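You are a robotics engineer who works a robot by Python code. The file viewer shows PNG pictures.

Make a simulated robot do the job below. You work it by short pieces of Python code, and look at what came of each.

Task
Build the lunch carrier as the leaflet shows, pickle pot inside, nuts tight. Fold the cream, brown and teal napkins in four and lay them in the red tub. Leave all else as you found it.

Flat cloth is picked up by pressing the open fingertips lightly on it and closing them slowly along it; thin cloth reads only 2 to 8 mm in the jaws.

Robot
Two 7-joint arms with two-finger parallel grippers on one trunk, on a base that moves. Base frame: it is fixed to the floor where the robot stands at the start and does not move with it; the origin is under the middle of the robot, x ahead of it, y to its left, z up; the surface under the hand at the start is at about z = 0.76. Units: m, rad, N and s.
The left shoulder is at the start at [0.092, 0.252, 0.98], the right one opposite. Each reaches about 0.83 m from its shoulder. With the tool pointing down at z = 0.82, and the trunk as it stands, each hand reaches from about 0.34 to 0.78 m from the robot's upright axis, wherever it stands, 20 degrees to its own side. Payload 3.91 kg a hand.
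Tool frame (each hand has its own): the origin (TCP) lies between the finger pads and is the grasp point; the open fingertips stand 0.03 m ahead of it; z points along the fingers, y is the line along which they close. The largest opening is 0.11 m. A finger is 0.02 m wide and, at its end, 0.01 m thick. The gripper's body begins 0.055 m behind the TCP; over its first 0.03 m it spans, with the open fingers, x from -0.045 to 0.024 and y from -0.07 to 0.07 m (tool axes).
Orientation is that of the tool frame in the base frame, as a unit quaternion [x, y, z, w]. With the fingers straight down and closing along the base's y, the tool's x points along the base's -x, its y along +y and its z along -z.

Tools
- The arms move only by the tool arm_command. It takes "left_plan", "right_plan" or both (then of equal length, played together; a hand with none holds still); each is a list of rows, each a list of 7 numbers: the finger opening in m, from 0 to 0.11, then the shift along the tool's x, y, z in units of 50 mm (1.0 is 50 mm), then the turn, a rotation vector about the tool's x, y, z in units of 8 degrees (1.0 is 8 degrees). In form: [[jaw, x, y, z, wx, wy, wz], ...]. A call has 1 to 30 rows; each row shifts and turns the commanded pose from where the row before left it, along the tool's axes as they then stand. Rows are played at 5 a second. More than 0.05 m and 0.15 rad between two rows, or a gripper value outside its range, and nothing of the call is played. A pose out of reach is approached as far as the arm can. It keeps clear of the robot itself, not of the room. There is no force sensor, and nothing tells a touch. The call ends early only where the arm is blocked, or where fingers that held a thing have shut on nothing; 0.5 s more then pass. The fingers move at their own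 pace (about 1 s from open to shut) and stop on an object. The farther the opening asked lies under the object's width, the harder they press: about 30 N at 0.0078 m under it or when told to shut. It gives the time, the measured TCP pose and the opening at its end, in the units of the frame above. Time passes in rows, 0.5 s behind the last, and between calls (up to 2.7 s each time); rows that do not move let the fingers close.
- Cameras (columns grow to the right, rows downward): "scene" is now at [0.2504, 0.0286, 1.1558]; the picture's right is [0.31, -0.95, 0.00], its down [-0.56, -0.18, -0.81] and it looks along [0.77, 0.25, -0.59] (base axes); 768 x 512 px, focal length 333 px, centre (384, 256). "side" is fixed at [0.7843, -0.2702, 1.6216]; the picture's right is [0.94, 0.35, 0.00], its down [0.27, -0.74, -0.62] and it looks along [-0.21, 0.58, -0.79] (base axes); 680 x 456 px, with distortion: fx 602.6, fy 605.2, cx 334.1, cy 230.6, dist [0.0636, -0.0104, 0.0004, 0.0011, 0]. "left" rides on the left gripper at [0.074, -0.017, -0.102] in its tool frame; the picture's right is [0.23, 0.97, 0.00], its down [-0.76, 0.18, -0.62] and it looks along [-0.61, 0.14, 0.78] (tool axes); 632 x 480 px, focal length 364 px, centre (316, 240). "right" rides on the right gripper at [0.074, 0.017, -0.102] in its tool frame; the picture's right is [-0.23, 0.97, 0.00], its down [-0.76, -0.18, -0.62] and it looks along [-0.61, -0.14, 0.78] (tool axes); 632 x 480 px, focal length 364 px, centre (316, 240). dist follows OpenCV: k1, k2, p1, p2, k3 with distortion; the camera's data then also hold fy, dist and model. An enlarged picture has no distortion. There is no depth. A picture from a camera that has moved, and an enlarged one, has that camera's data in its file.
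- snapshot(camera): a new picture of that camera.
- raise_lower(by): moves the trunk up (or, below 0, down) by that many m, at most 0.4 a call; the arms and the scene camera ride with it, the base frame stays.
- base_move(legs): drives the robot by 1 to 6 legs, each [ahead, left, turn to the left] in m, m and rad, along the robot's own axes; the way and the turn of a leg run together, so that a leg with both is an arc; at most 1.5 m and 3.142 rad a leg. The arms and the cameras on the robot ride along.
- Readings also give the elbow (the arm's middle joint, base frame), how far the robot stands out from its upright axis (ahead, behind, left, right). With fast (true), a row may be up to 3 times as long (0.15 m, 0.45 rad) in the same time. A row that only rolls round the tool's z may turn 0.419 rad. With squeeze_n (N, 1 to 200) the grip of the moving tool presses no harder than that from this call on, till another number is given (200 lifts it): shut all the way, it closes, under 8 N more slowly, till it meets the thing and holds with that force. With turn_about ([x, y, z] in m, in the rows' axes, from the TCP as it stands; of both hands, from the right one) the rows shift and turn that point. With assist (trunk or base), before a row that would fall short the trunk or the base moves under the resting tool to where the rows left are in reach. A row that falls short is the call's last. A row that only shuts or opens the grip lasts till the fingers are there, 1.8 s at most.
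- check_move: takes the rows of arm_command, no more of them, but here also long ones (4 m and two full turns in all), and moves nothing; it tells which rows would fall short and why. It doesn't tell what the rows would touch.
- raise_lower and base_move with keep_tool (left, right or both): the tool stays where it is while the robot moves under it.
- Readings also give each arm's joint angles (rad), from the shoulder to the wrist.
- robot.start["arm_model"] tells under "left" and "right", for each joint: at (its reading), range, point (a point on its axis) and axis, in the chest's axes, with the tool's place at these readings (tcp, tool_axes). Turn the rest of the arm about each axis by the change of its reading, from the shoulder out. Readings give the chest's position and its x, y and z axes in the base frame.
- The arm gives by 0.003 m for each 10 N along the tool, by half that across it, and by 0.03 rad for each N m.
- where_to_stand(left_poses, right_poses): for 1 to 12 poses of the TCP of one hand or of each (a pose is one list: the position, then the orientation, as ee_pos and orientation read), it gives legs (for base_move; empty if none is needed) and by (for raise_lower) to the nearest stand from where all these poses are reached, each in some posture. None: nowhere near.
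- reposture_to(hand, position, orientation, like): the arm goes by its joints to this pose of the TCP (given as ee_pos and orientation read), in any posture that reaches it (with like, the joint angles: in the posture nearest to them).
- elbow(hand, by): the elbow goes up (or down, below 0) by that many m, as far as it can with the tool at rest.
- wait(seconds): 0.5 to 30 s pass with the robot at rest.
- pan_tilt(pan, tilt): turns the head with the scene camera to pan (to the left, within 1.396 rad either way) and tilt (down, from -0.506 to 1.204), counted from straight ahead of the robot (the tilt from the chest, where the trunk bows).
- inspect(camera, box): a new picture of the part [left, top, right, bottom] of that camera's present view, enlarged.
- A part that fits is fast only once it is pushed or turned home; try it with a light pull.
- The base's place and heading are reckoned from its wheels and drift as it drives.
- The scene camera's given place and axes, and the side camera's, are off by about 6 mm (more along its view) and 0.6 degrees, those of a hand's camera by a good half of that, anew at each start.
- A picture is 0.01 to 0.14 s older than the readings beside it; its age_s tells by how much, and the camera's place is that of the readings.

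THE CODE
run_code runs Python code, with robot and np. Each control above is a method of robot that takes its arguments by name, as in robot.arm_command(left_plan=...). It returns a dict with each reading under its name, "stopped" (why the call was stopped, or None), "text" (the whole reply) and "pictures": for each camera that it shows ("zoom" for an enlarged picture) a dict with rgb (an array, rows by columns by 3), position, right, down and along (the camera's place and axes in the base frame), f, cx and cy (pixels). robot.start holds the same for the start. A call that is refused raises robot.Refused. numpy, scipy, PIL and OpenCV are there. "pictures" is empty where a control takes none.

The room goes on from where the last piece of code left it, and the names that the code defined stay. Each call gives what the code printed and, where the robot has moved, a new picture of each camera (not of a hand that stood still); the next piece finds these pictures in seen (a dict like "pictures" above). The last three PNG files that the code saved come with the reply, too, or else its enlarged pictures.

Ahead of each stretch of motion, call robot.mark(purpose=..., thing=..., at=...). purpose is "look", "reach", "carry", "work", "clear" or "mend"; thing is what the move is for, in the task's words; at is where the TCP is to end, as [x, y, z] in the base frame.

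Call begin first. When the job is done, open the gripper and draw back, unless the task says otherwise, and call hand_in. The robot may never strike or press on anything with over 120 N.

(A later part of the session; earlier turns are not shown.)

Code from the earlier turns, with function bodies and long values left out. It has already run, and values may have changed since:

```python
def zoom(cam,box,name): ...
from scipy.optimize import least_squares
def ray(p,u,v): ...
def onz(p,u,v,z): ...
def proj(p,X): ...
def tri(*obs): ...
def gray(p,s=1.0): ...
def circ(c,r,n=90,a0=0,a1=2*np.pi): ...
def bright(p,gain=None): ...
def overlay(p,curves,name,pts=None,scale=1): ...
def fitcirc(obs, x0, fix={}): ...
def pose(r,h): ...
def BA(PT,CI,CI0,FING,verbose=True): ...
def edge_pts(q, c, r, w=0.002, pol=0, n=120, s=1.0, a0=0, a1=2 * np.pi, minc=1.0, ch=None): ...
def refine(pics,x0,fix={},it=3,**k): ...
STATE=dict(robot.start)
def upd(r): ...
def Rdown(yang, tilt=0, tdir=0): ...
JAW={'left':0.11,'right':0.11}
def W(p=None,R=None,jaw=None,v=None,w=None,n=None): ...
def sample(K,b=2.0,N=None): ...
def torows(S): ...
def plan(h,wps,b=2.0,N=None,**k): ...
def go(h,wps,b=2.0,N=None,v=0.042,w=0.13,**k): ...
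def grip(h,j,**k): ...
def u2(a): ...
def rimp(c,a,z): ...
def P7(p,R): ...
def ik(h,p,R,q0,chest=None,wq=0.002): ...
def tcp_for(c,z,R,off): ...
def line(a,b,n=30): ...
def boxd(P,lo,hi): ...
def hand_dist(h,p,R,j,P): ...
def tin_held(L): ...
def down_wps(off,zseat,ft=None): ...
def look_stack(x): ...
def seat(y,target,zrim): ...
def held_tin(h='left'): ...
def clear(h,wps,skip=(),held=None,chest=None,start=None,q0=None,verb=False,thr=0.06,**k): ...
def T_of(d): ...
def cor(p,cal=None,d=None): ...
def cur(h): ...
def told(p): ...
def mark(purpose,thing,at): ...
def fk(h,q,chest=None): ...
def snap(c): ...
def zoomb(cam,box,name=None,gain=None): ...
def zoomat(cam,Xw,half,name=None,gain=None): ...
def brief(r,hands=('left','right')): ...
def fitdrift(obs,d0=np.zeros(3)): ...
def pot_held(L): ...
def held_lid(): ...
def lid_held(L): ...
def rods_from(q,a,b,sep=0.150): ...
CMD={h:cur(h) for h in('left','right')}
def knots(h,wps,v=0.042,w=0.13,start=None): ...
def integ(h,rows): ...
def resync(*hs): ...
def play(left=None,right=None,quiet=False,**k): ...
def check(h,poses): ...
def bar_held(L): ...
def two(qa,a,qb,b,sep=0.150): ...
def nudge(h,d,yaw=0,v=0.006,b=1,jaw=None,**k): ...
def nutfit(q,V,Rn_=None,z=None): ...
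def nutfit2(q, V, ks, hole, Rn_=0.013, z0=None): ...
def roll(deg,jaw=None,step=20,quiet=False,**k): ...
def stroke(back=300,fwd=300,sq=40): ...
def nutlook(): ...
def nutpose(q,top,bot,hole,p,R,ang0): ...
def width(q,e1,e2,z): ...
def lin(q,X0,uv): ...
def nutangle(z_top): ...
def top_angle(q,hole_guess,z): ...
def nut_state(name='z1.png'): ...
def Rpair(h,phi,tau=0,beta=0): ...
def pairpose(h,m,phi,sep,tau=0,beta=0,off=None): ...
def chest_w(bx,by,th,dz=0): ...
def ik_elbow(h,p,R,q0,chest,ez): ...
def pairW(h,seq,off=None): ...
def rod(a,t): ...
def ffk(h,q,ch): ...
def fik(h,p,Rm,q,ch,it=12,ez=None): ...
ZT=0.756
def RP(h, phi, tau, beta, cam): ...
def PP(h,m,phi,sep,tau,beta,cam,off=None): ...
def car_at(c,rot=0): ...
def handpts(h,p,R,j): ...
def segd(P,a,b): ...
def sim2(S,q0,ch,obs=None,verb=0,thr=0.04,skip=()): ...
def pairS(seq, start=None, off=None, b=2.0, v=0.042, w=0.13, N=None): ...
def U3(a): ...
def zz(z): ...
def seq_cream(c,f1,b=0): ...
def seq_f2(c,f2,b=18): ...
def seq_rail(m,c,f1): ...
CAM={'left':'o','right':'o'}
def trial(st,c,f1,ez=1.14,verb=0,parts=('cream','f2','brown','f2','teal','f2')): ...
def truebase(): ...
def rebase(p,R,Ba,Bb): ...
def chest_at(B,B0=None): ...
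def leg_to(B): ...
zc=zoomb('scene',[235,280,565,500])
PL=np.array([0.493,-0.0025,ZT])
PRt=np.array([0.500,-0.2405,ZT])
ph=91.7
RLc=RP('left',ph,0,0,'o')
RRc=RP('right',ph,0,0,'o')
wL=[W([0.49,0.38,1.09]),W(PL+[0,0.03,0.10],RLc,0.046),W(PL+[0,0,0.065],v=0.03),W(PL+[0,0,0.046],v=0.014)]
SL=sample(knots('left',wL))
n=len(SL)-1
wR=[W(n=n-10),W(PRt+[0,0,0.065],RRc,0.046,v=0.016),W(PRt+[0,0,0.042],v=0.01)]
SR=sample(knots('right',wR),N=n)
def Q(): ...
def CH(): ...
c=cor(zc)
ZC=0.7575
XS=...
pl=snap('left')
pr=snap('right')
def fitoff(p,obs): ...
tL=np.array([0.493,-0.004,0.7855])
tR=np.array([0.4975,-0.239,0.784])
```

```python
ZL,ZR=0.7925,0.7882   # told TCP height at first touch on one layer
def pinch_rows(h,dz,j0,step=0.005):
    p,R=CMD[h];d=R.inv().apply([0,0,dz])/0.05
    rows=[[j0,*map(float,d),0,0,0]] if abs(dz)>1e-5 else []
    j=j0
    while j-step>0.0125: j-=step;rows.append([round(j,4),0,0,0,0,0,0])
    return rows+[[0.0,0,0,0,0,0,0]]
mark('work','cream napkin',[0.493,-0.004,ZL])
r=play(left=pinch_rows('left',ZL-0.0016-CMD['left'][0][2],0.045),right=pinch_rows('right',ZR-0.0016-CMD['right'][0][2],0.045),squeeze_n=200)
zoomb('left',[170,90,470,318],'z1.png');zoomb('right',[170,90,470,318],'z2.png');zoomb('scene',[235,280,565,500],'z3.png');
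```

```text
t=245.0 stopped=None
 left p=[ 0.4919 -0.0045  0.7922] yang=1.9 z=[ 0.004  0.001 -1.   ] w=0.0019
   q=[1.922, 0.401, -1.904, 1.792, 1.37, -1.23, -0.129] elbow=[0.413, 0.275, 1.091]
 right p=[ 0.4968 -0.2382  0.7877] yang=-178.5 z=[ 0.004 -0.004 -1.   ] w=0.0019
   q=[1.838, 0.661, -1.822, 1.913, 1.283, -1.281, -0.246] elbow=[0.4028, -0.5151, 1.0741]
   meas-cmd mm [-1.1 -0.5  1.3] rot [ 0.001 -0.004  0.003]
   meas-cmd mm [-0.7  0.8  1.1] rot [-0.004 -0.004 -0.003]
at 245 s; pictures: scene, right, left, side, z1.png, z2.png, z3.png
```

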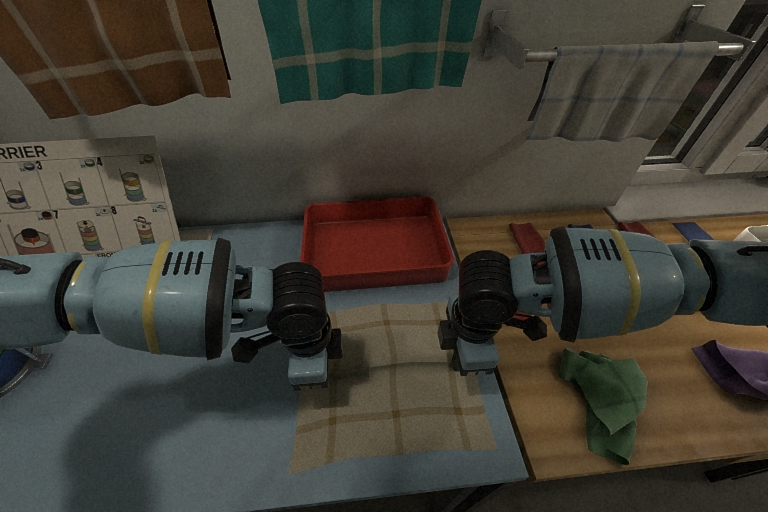

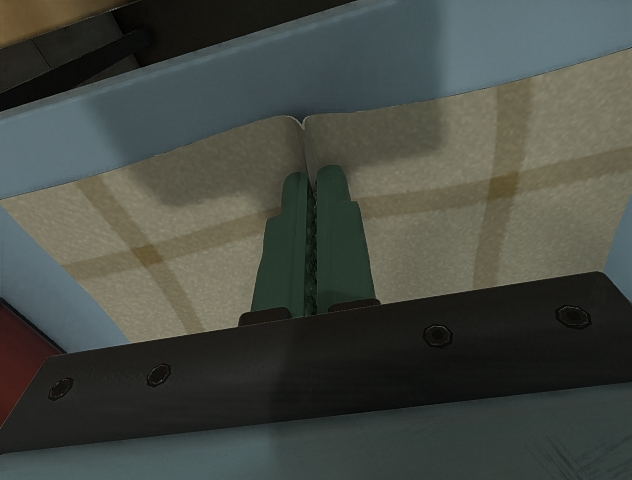

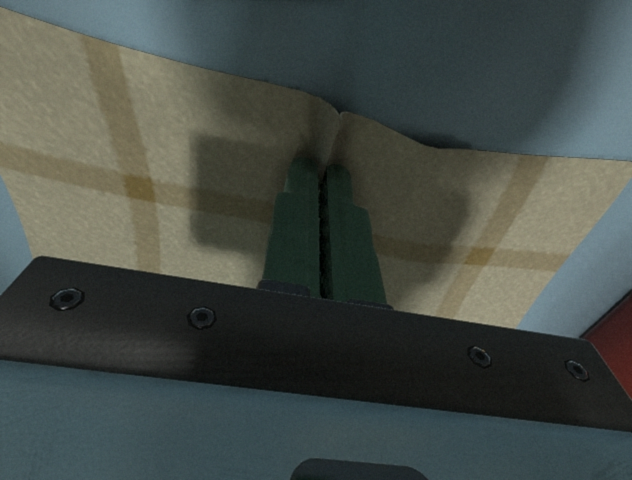

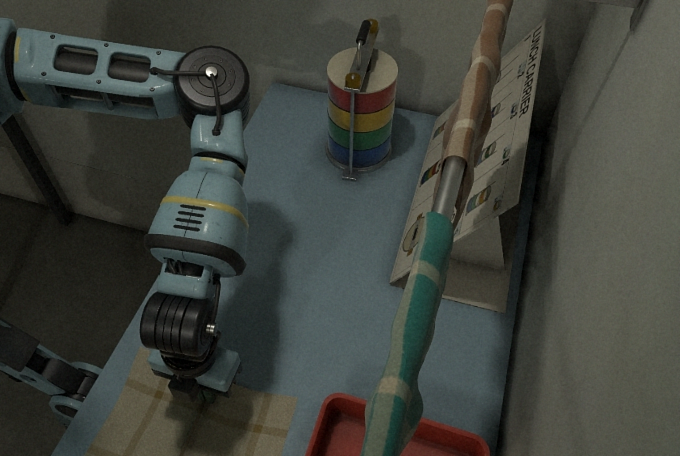

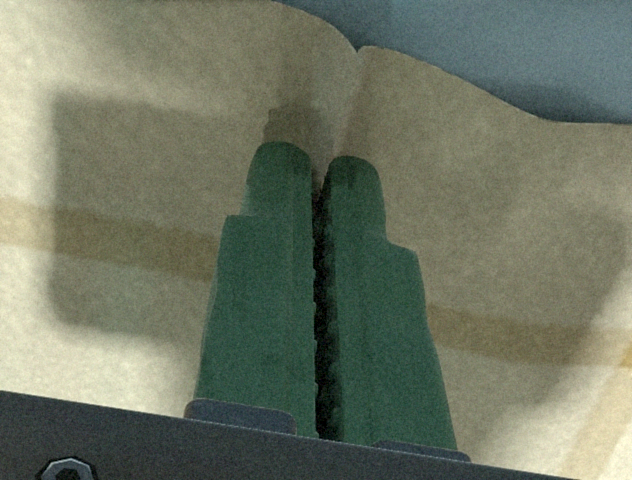

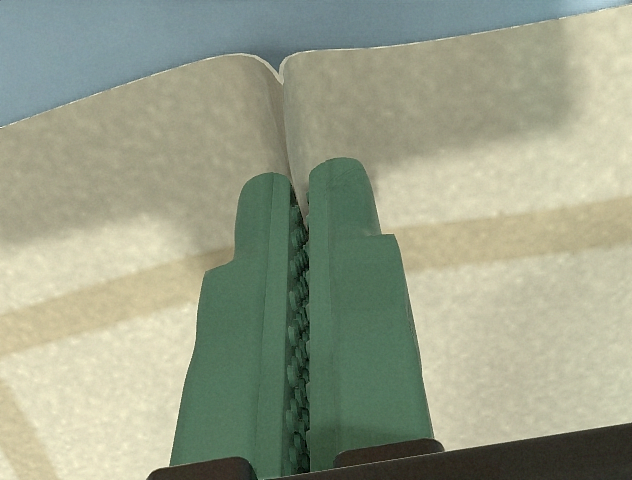

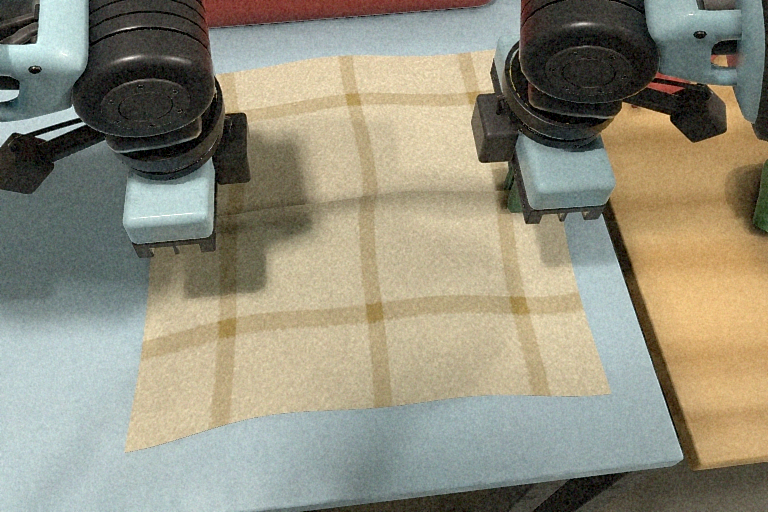

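```python
OFF={'left':np.array([0,-0.002,0.0055]),'right':np.array([-0.002,0.002,0.0012])}
def startS(): return {h:(*CMD[h],JAW[h]) for h in CAM}
def seq_cream(c,f1,b=0,sep=0.237):
    c=np.r_[c,ZT];d=U3(f1-90);c0=np.array([.4965,-.1215,ZT])
    return [(c0+zz(.16),91.7,sep,5,b),(c+.115*d+zz(.128),f1,sep,15,b),(c+.075*d+zz(.12),f1,sep,15,b),(c-.06*d+zz(.01),f1,sep,20,b),(c-.09*d+zz(.05),f1,sep,10,b)]
def seq_f2(c,f2,b=12):
    c=np.r_[c,ZT]
    return [(c+zz(.05),f2,.11,0,b),(c,f2,.11,0,b),(c+zz(.16),f2,.11,0,b),([.62,-.1,.97],92,.11,50,b),([.83,-.1,.97],92,.11,70,b),([.84,-.1,.9],92,.11,55,b),([.72,-.1,.80],92,.11,20,b),([.71,-.1,.88],92,.11,35,b),([.6,-.1,.95],92,.2,50,10)]
for c,f1,f2,b in(((.51,-.11),92,180,(18,6)),((.51,-.11),92,2,(6,18)),((.51,-.11),110,20,(8,16)),((.495,-.08),180,90,12),((.495,-.12),0,90,12)):
    print('--',c,f1,f2);q=Q();st=startS()
    for sq in(seq_cream(c,f1),seq_f2(c,f2,b)):
        S=pairS(sq,st,OFF);q=sim2(S,q,CH(),thr=0.03,skip=('hang','tub'));st={h:S[h][-1] for h in S}
```

```text
-- (0.51, -0.11) 92 180
15 rows {'rmarg': (0.172, 15, 'j4')}
49 rows {'rmarg': (0.172, 0, 'j4'), 'hh': (0.015, 25, '')}
-- (0.51, -0.11) 92 2
15 rows {'rmarg': (0.172, 15, 'j4')}
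50 rows {'rmarg': (0.138, 19, 'j6'), 'hh': (0.017, 25, '')}
-- (0.51, -0.11) 110 20
16 rows {}
48 rows {'hh': (0.029, 24, '')}
-- (0.495, -0.08) 180 90
24 rows {}
43 rows {'hh': (0.028, 10, '')}
-- (0.495, -0.12) 0 90
25 rows {'rmarg': (0.18, 17, 'j4')}
43 rows {'hh': (0.029, 10, '')}
at 245 s; pictures: none, as the robot has not moved
```

```python
c0=np.array([.4965,-.1215,ZT]);C=np.array([.495,-.09,ZT]);F1=181.5;d=U3(F1-90)
sq=[(c0+zz(.03),91.7,.2375,0,0,dict(v=.015)),(c0+zz(.13),91.7,.237,0,0,dict(v=.03)),(c0+[0,.02,.165],110,.237,3,0,dict(v=.03,w=.11)),(C+.06*d+zz(.165),160,.237,10,0,dict(w=.12)),(C+.115*d+zz(.145),F1,.237,15,0,dict(w=.1))]
S=pairS(sq,startS(),OFF,b=2.5);sim2(S,Q(),CH(),thr=0.04)
rl,rr=torows(S['left']),torows(S['right'])
print(robot.check_move(left_plan=rl,right_plan=rr)['text'])
```

```text
22 rows {}
every row is in reach
at 245 s; pictures: scene, side
```

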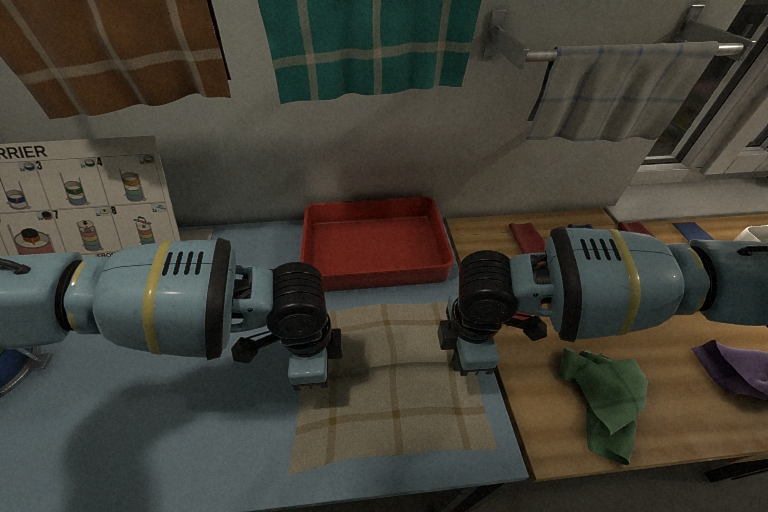

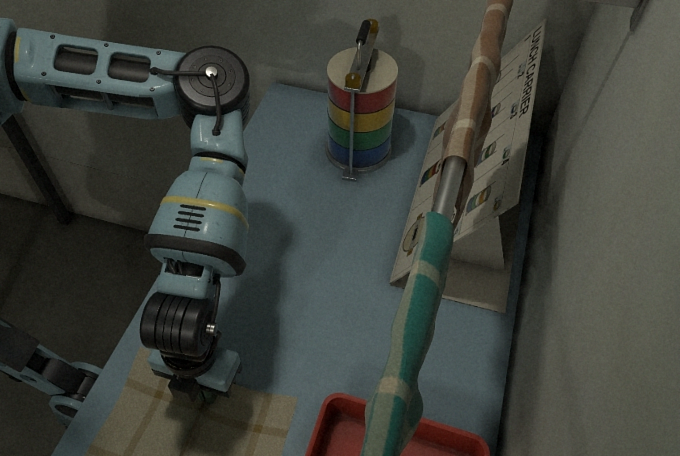

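```python
mark('work','cream napkin',S['left'][-1][0])
r=play(left=rl,right=rr)
zoomb('scene',[200,250,530,470],'z1.png');
```

```text
t=250.0 stopped=None
 left p=[0.3737 0.0117 0.9362] yang=91.3 z=[-0.009  0.258 -0.966] w=0.0018
   q=[2.269, 0.349, -1.841, 2.239, 1.7, -1.539, 1.827] elbow=[0.4159, 0.258, 1.204]
 right p=[0.6088 0.0226 0.9314] yang=-88.6 z=[-0.003  0.256 -0.967] w=0.0019
   q=[1.974, -0.03, -1.536, 1.075, 1.609, -1.339, -2.039] elbow=[0.452, -0.292, 1.1171]
   meas-cmd mm [-0.1 -0.4  0.7] rot [-0.001  0.003 -0.003]
   meas-cmd mm [0.1 0.3 0.2] rot [-0.003 -0.003 -0.002]
at 251 s; pictures: scene, right, left, side, z1.png
```

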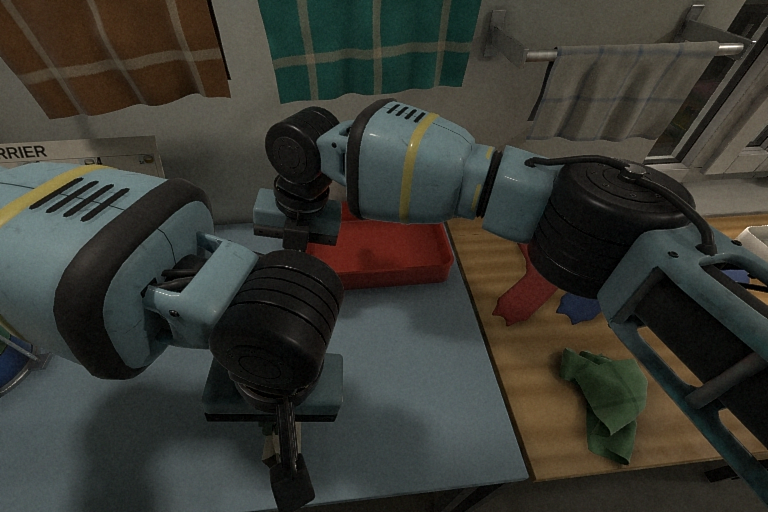

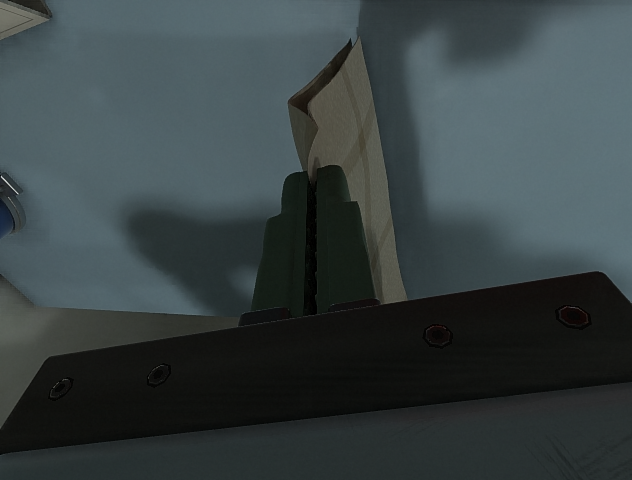

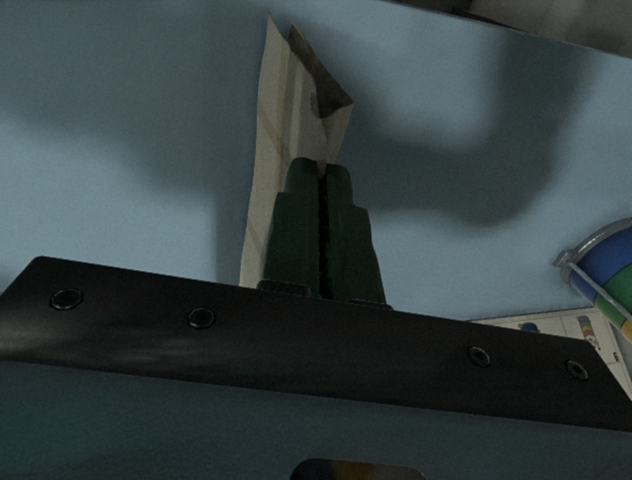

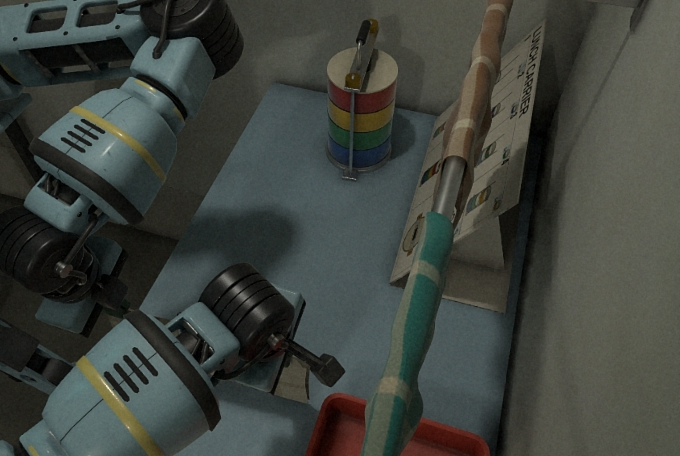

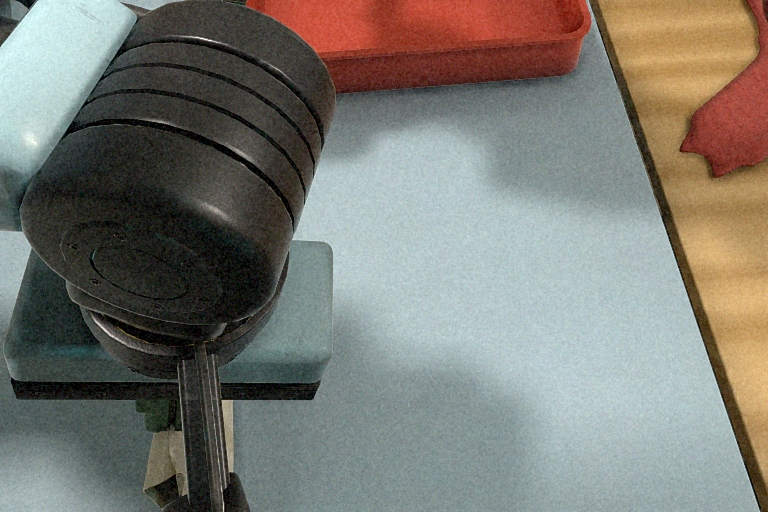

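```python
sq=[(C+.088*d+zz(.126),F1,.237,16,0,dict(v=.018)),(C+.055*d+zz(.113),F1,.237,18,0,dict(v=.02)),(C-.04*d+zz(.028),F1,.237,25,0,dict(v=.022)),(C-.066*d+zz(.014),F1,.237,25,0,dict(v=.013))]
S=pairS(sq,startS(),OFF,b=2);sim2(S,Q(),CH(),thr=0.04)
mark('work','cream napkin',S['left'][-1][0])
r=play(left=torows(S['left']),right=torows(S['right']))
zoomb('scene',[200,250,530,470],'z1.png');
```

```text
14 rows {'lmarg': (0.04, 14, 'j2'), 'r:tub': (0.03, 14, 'body')}
t=254.3 stopped=None
 left p=[ 0.3781 -0.1739  0.8034] yang=91.6 z=[-0.009  0.42  -0.908] w=0.0018
   q=[1.836, -0.314, -1.901, 1.44, 1.504, -1.709, 1.792] elbow=[0.4081, 0.0411, 1.0669]
 right p=[ 0.6133 -0.1629  0.7982] yang=-88.3 z=[-0.01   0.42  -0.908] w=0.0019
   q=[1.695, 0.51, -1.543, 1.401, 1.592, -1.049, -2.323] elbow=[0.4161, -0.4688, 1.036]
   meas-cmd mm [-0.5 -0.1  0.7] rot [-0.003 -0.002  0.   ]
   meas-cmd mm [-0.2  0.7 -0.2] rot [-0.003 -0.003  0.002]
at 254 s; pictures: scene, right, left, side, z1.png
```

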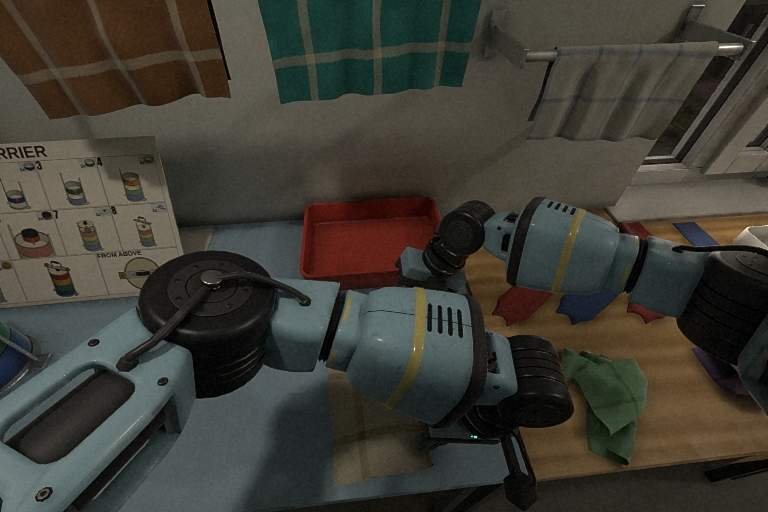

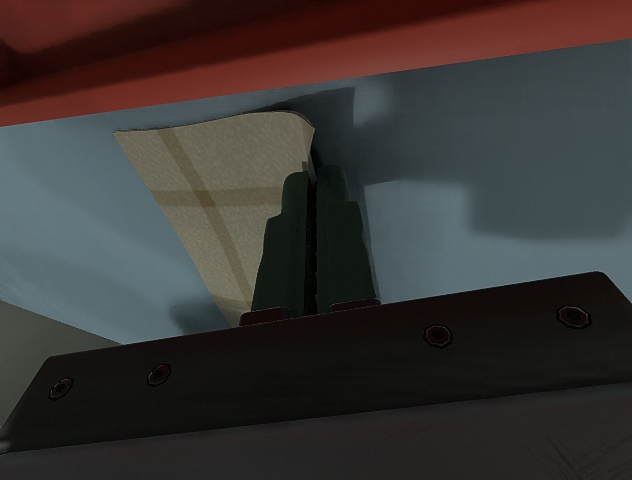

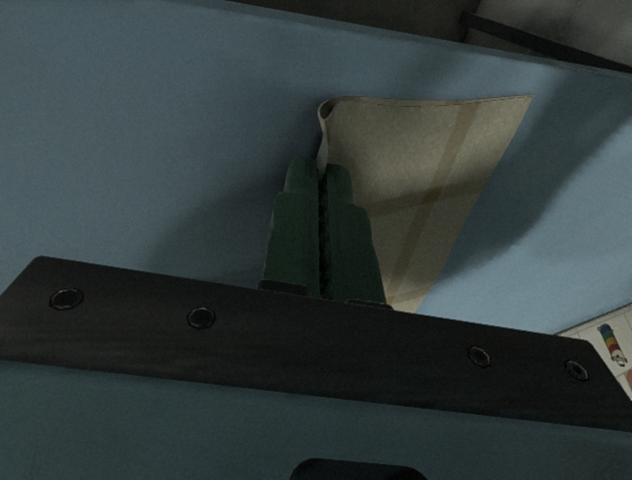

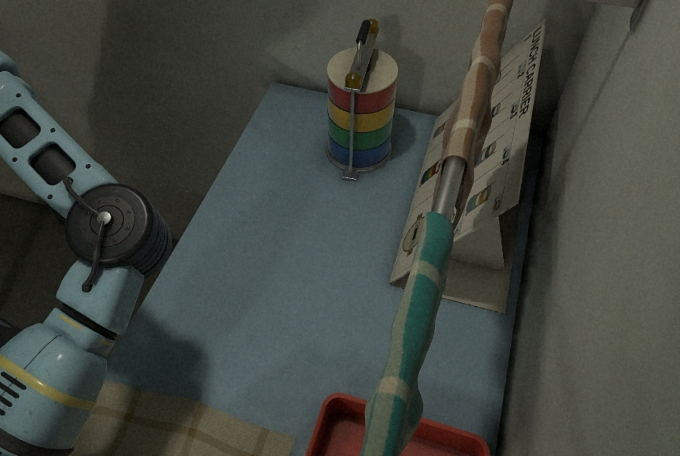

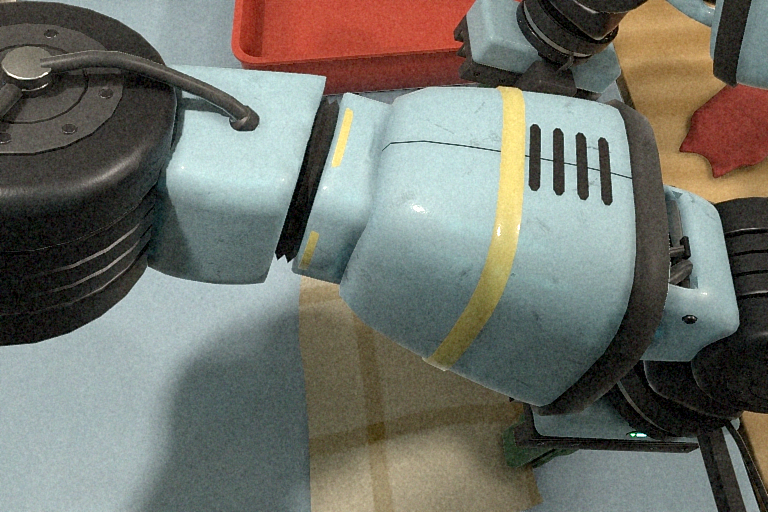

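```python
sq=[(C-.068*d+zz(.016),F1,.237,24,0,dict(jaw=.02,n=2)),(C-.09*d+zz(.022),F1,.237,16,0,dict(v=.012)),(C-.095*d+zz(.055),F1-5,.237,10,0,dict(v=.022,jaw=.03)),
    (C-.04*d+zz(.075),130,.24,3,5,dict(jaw=.04)),(C-.012*d+zz(.06),91.5,.20,0,12,dict(jaw=.046))]
S=pairS(sq,startS(),OFF,b=2);sim2(S,Q(),CH(),thr=0.04)
mark('clear','cream napkin',S['left'][6][0])
rl,rr=torows(S['left']),torows(S['right'])
mark('reach','cream napkin',S['left'][-1][0])
r=play(left=rl,right=rr)
z1=zoomb('scene',[200,260,560,500],'z1.png');
```

```text
19 rows {'lmarg': (0.085, 0, 'j2'), 'r:tub': (0.03, 2, 'body')}
t=258.6 stopped=None
 left p=[0.4919 0.0023 0.851 ] yang=1.4 z=[ 0.009 -0.209 -0.978] w=0.0468
   q=[1.988, 0.572, -1.82, 1.932, 1.475, -1.121, -0.218] elbow=[0.3919, 0.3261, 1.115]
 right p=[ 0.4964 -0.2061  0.8468] yang=-178.4 z=[ 0.     0.205 -0.979] w=0.0439
   q=[1.819, 0.724, -1.634, 1.991, 1.389, -1.25, -0.286] elbow=[0.3931, -0.532, 1.0768]
   meas-cmd mm [-0.7  0.1  0.2] rot [-0.002 -0.004 -0.002]
   meas-cmd mm [0.3 0.1 0.3] rot [-0.003 -0.006  0.001]
at 259 s; pictures: scene, right, left, side, z1.png
```

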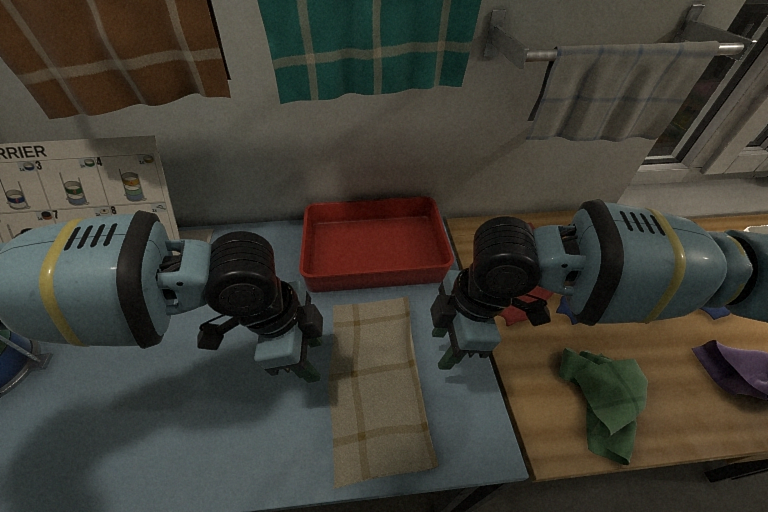

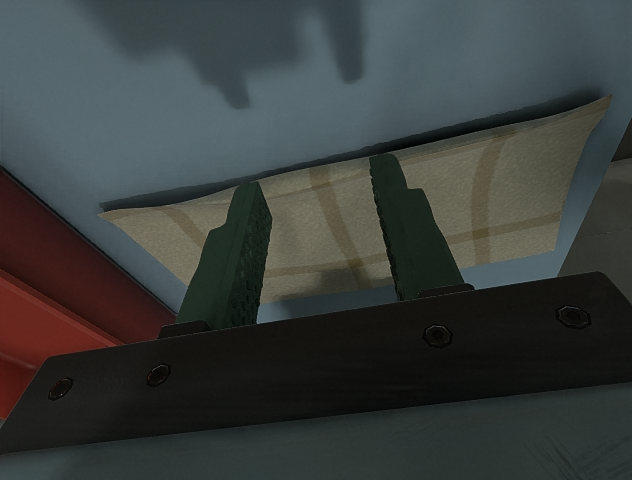

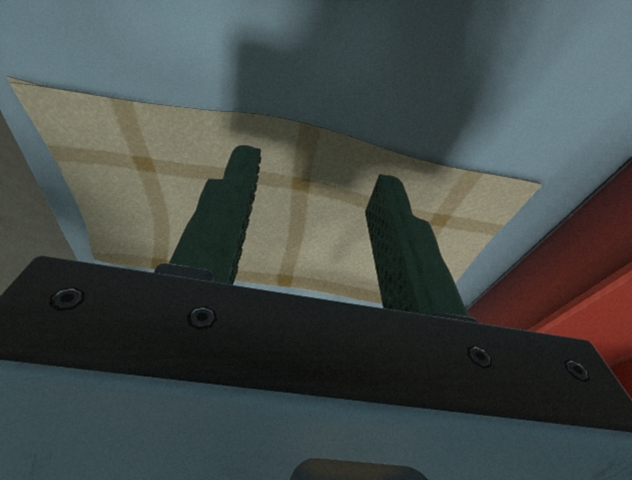

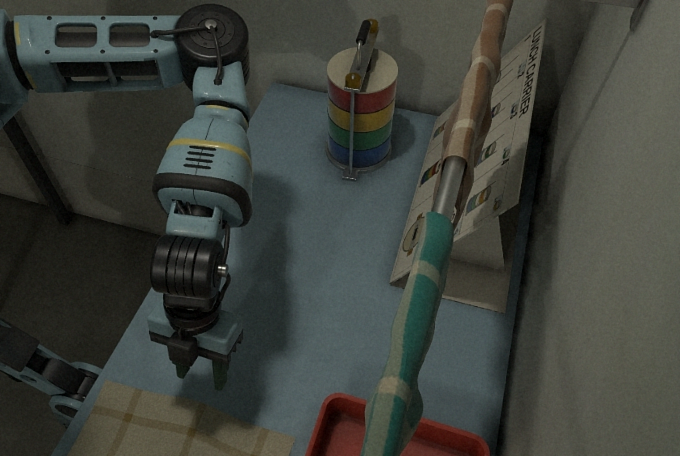

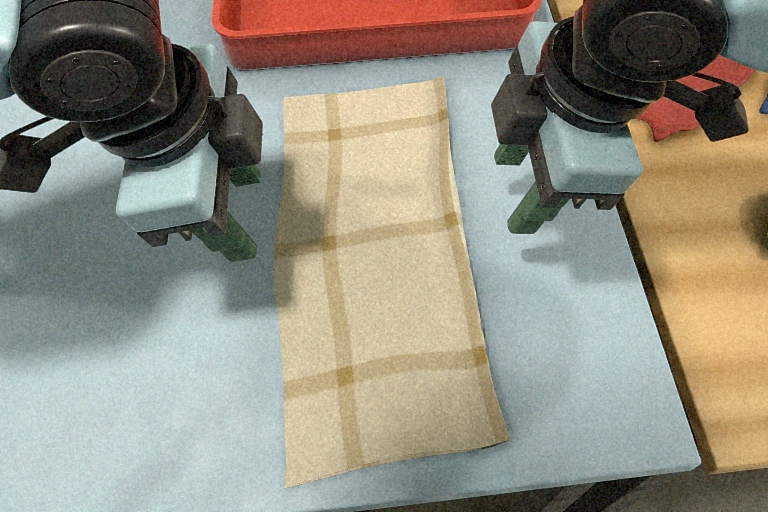

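```python
pl=snap('left');pr=snap('right');c=cor(z1)
print('FR',tri((c,443,78),(cor(pr),98,214)),'NR',tri((c,510,440),(cor(pr),610,96)))
print('FL',tri((c,284,97),(cor(pl),541,184)),'NL',tri((c,286,487),(cor(pl),8,77)))
for nm,uv in dict(FL=(284,97),NL=(286,487),Lm=(275,265),Lm2=(276,290),F1=(332,93),F2=(400,86),N1=(353,468),N2=(430,457),x1=(334,135),x2=(328,243),x3=(344,376)).items(): print(nm,np.round(onz(c,*uv,0.7585),4))
print('Rm',tri((c,459,218),(cor(pr),318,166)))
zoomb('right',[60,60,632,330],'z1.png');zoomb('left',[0,40,300,268],'z2.png');zoomb('scene',[380,400,470,490],'z3.png');
```

```text
FR (array([ 0.6412, -0.1671,  0.7669]), [0.0019, 0.0019]) NR (array([ 0.3495, -0.181 ,  0.7668]), [0.0003, 0.0003])
FL (array([ 0.6326, -0.0191,  0.7635]), [0.0003, 0.0003]) NL (array([ 0.3332, -0.0349,  0.7596]), [0.0004, 0.0004])
FL [ 0.6365 -0.0182  0.7585]
NL [ 0.3331 -0.0344  0.7585]
Lm [ 0.478  -0.019   0.7585]
Lm2 [ 0.4587 -0.0209  0.7585]
F1 [ 0.6384 -0.063   0.7585]
F2 [ 0.6427 -0.1271  0.7585]
N1 [ 0.341  -0.0776  0.7585]
N2 [ 0.3442 -0.1283  0.7585]
x1 [ 0.5928 -0.0649  0.7585]
x2 [ 0.4934 -0.0603  0.7585]
x3 [ 0.396  -0.0722  0.7585]
Rm (array([ 0.5023, -0.1675,  0.7638]), [0.0035, 0.0035])
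at 259 s; pictures: z1.png, z2.png, z3.png
```

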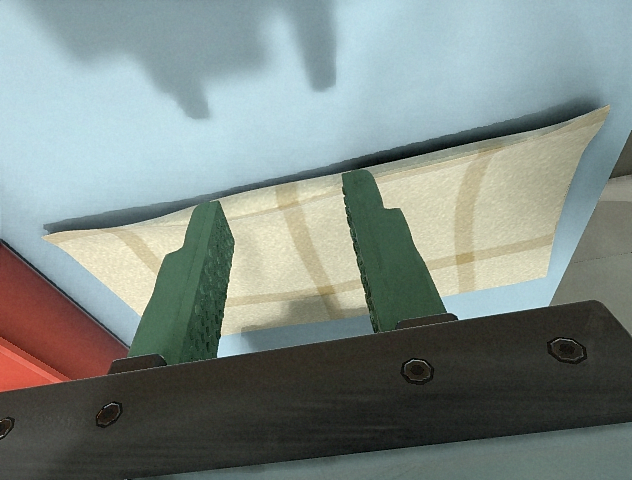

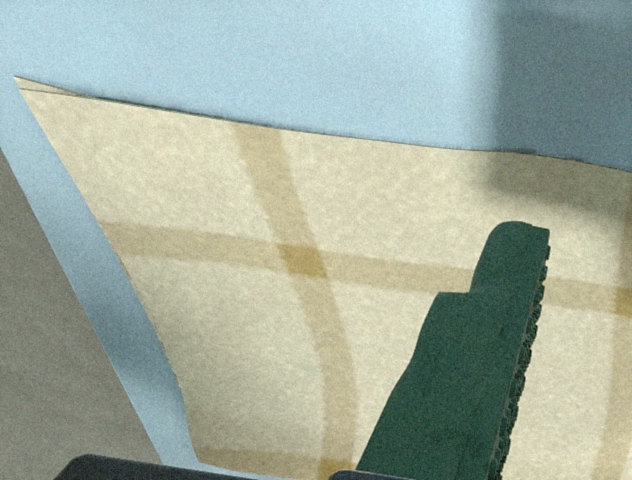

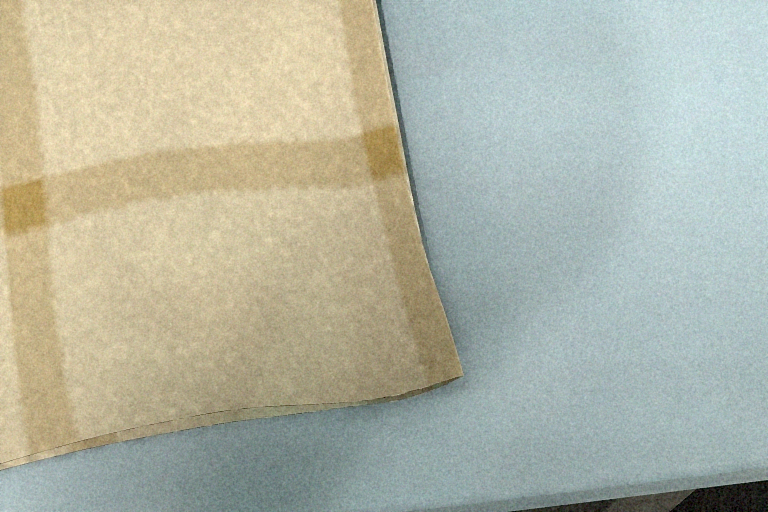

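```python
M2=np.array([0.491,-0.0945,ZT]);F2=93.7;B2=14
sq=[(M2+zz(.02),F2,.11,0,B2,dict(v=.022,jaw=.046)),(M2+zz(.007),F2,.10,0,B2,dict(v=.009)),(M2+zz(.0028),F2,.10,0,B2,dict(v=.003))]
S=pairS(sq,startS(),OFF,b=1.5);sim2(S,Q(),CH(),thr=0.04)
rl,rr=torows(S['left']),torows(S['right'])
t=robot.check_move(left_plan=rl,right_plan=rr)['text'];print(t)
if 'every row' in t:
    mark('reach','cream napkin',S['left'][-1][0])
    r=play(left=rl,right=rr)
    zoomb('left',[170,90,470,318],'z1.png');zoomb('right',[170,90,470,318],'z2.png')
```

```text
8 rows {}
every row is in reach
t=260.9 stopped=None
 left p=[ 0.4866 -0.0397  0.7944] yang=3.6 z=[ 0.017 -0.242 -0.97 ] w=0.0457
   q=[1.874, 0.449, -1.862, 1.836, 1.351, -1.019, -0.112] elbow=[0.4052, 0.29, 1.0781]
 right p=[ 0.4923 -0.1491  0.7896] yang=-176.4 z=[-0.012  0.243 -0.97 ] w=0.0438
   q=[1.705, 0.559, -1.667, 1.859, 1.281, -1.159, -0.271] elbow=[0.409, -0.4839, 1.037]
   meas-cmd mm [-0.7 -0.3  1. ] rot [-0.001 -0.002 -0.002]
   meas-cmd mm [-0.4  0.6  0.5] rot [ 0.001 -0.004 -0.002]
at 261 s; pictures: scene, right, left, side, z1.png, z2.png
```

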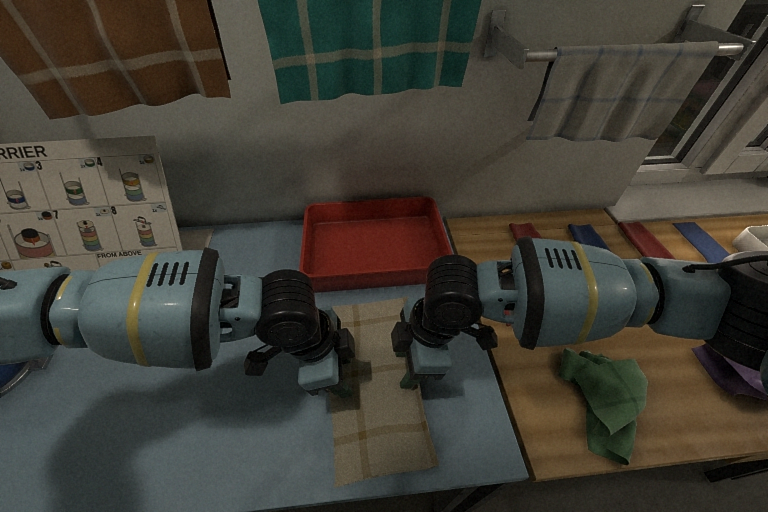

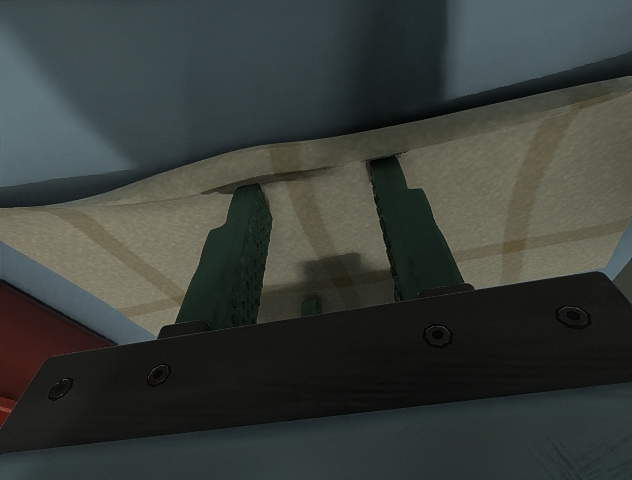

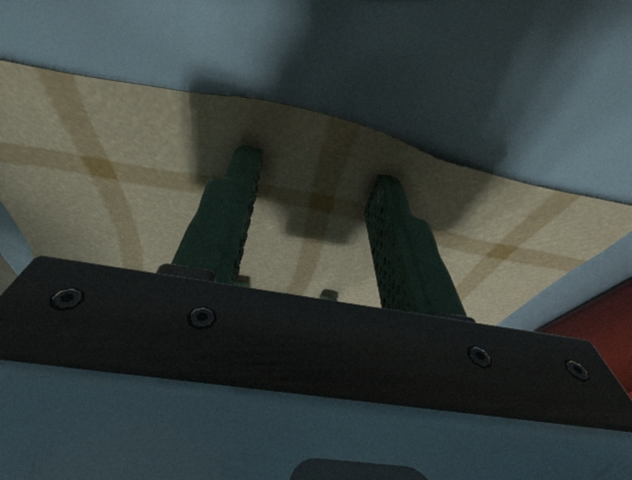

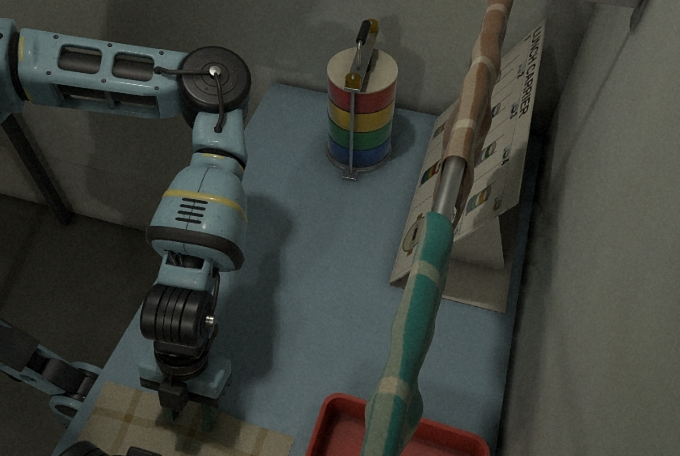

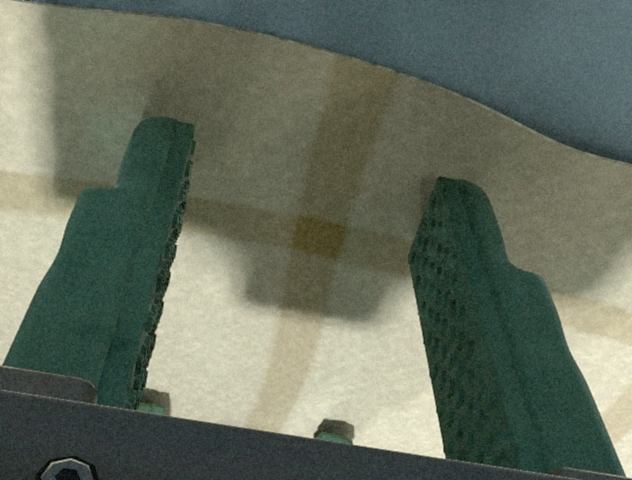

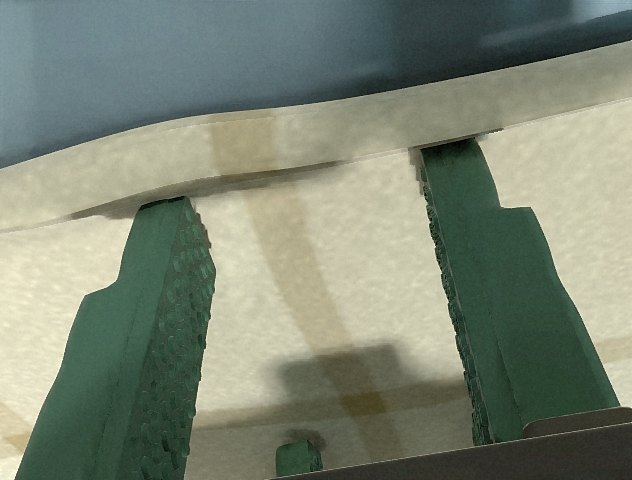

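```python
p,R=CMD['right'];o=-U3(F2)
mark('work','cream napkin',p+o*0.013)
rr=plan('right',[W(p+o*0.002+zz(0.006),v=0.006),W(p+o*0.013+zz(0.006),v=0.008),W(p+o*0.013+zz(-0.0012),v=0.004)],b=1)
rl=plan('left',[W(CMD['left'][0]+zz(-0.0008))],b=1,N=len(rr))
r=play(left=rl,right=rr)
zoomb('right',[130,70,510,358],'z2.png');
```

```text
t=262.4 stopped=None
 left p=[ 0.4867 -0.0398  0.7942] yang=3.4 z=[ 0.018 -0.244 -0.97 ] w=0.0459
   q=[1.873, 0.449, -1.862, 1.834, 1.349, -1.019, -0.112] elbow=[0.4052, 0.29, 1.0781]
 right p=[ 0.4938 -0.1627  0.7892] yang=-176.3 z=[-0.013  0.247 -0.969] w=0.0459
   q=[1.7, 0.597, -1.663, 1.871, 1.286, -1.152, -0.3] elbow=[0.404, -0.4961, 1.0379]
   meas-cmd mm [-0.6 -0.4  1.6] rot [-0.002 -0.004 -0.004]
   meas-cmd mm [ 0.3 -0.1  1.3] rot [ 0.005 -0.002 -0.001]
at 262 s; pictures: scene, right, side, z2.png
```

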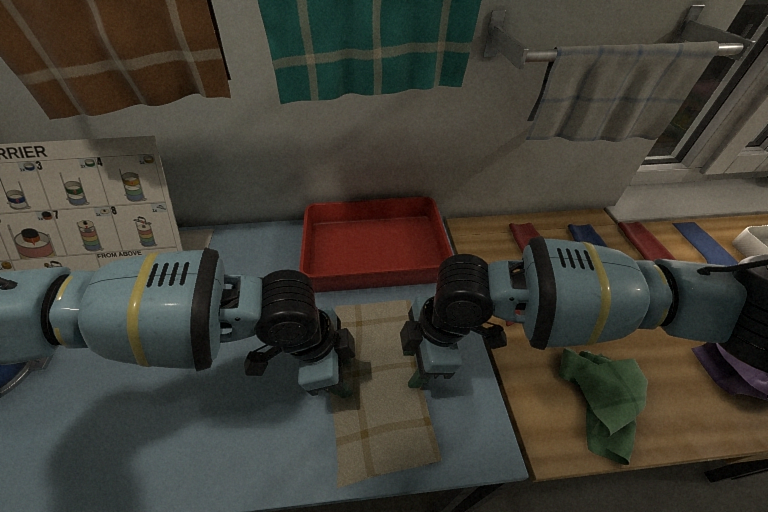

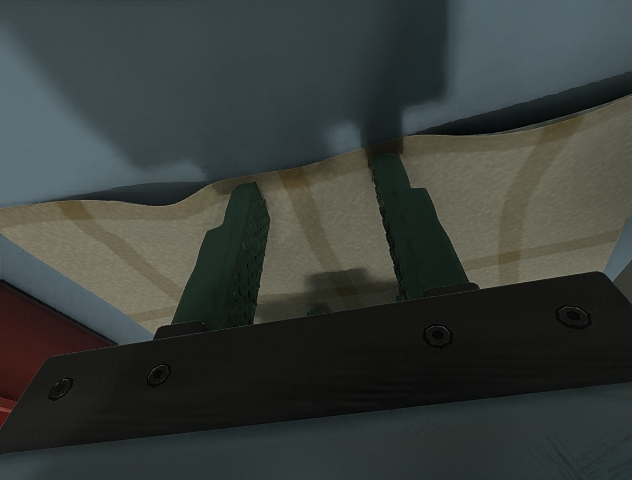

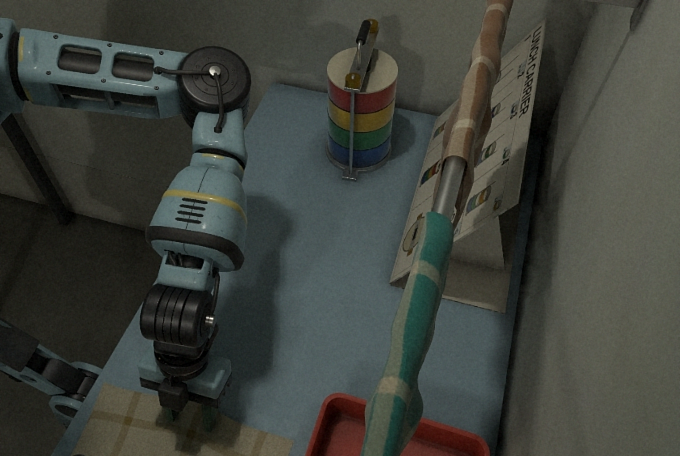

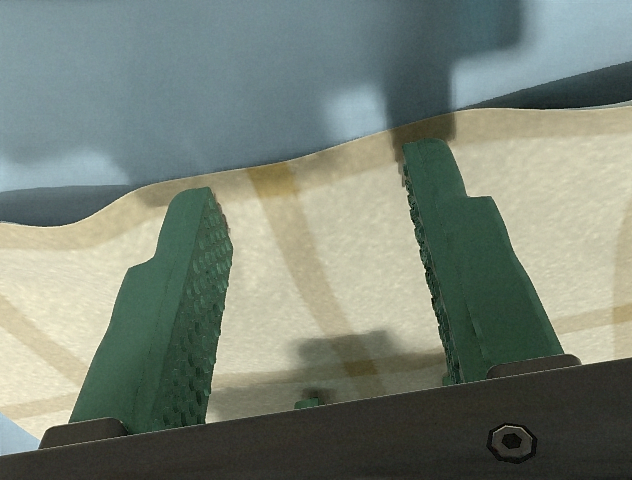

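```python
mark('work','cream napkin',CMD['left'][0])
r=play(left=pinch_rows('left',0,0.046),right=pinch_rows('right',0,0.046))
zoomb('left',[130,50,510,338],'z1.png');zoomb('right',[130,70,510,358],'z2.png');zoomb('scene',[260,280,530,500],'z3.png');
```

```text
t=265.8 stopped=None
 left p=[ 0.4865 -0.0395  0.794 ] yang=3.6 z=[ 0.017 -0.242 -0.97 ] w=0.0019
   q=[1.873, 0.45, -1.862, 1.834, 1.351, -1.021, -0.112] elbow=[0.4052, 0.29, 1.0781]
 right p=[ 0.4935 -0.1625  0.7892] yang=-176.2 z=[-0.016  0.241 -0.97 ] w=0.0025
   q=[1.7, 0.593, -1.663, 1.869, 1.29, -1.157, -0.3] elbow=[0.4041, -0.4949, 1.0379]
   meas-cmd mm [-0.8 -0.1  1.4] rot [-0.001 -0.002 -0.002]
   meas-cmd mm [-0.   0.1  1.3] rot [-0.     0.     0.001]
at 266 s; pictures: scene, right, left, side, z1.png, z2.png, z3.png
```

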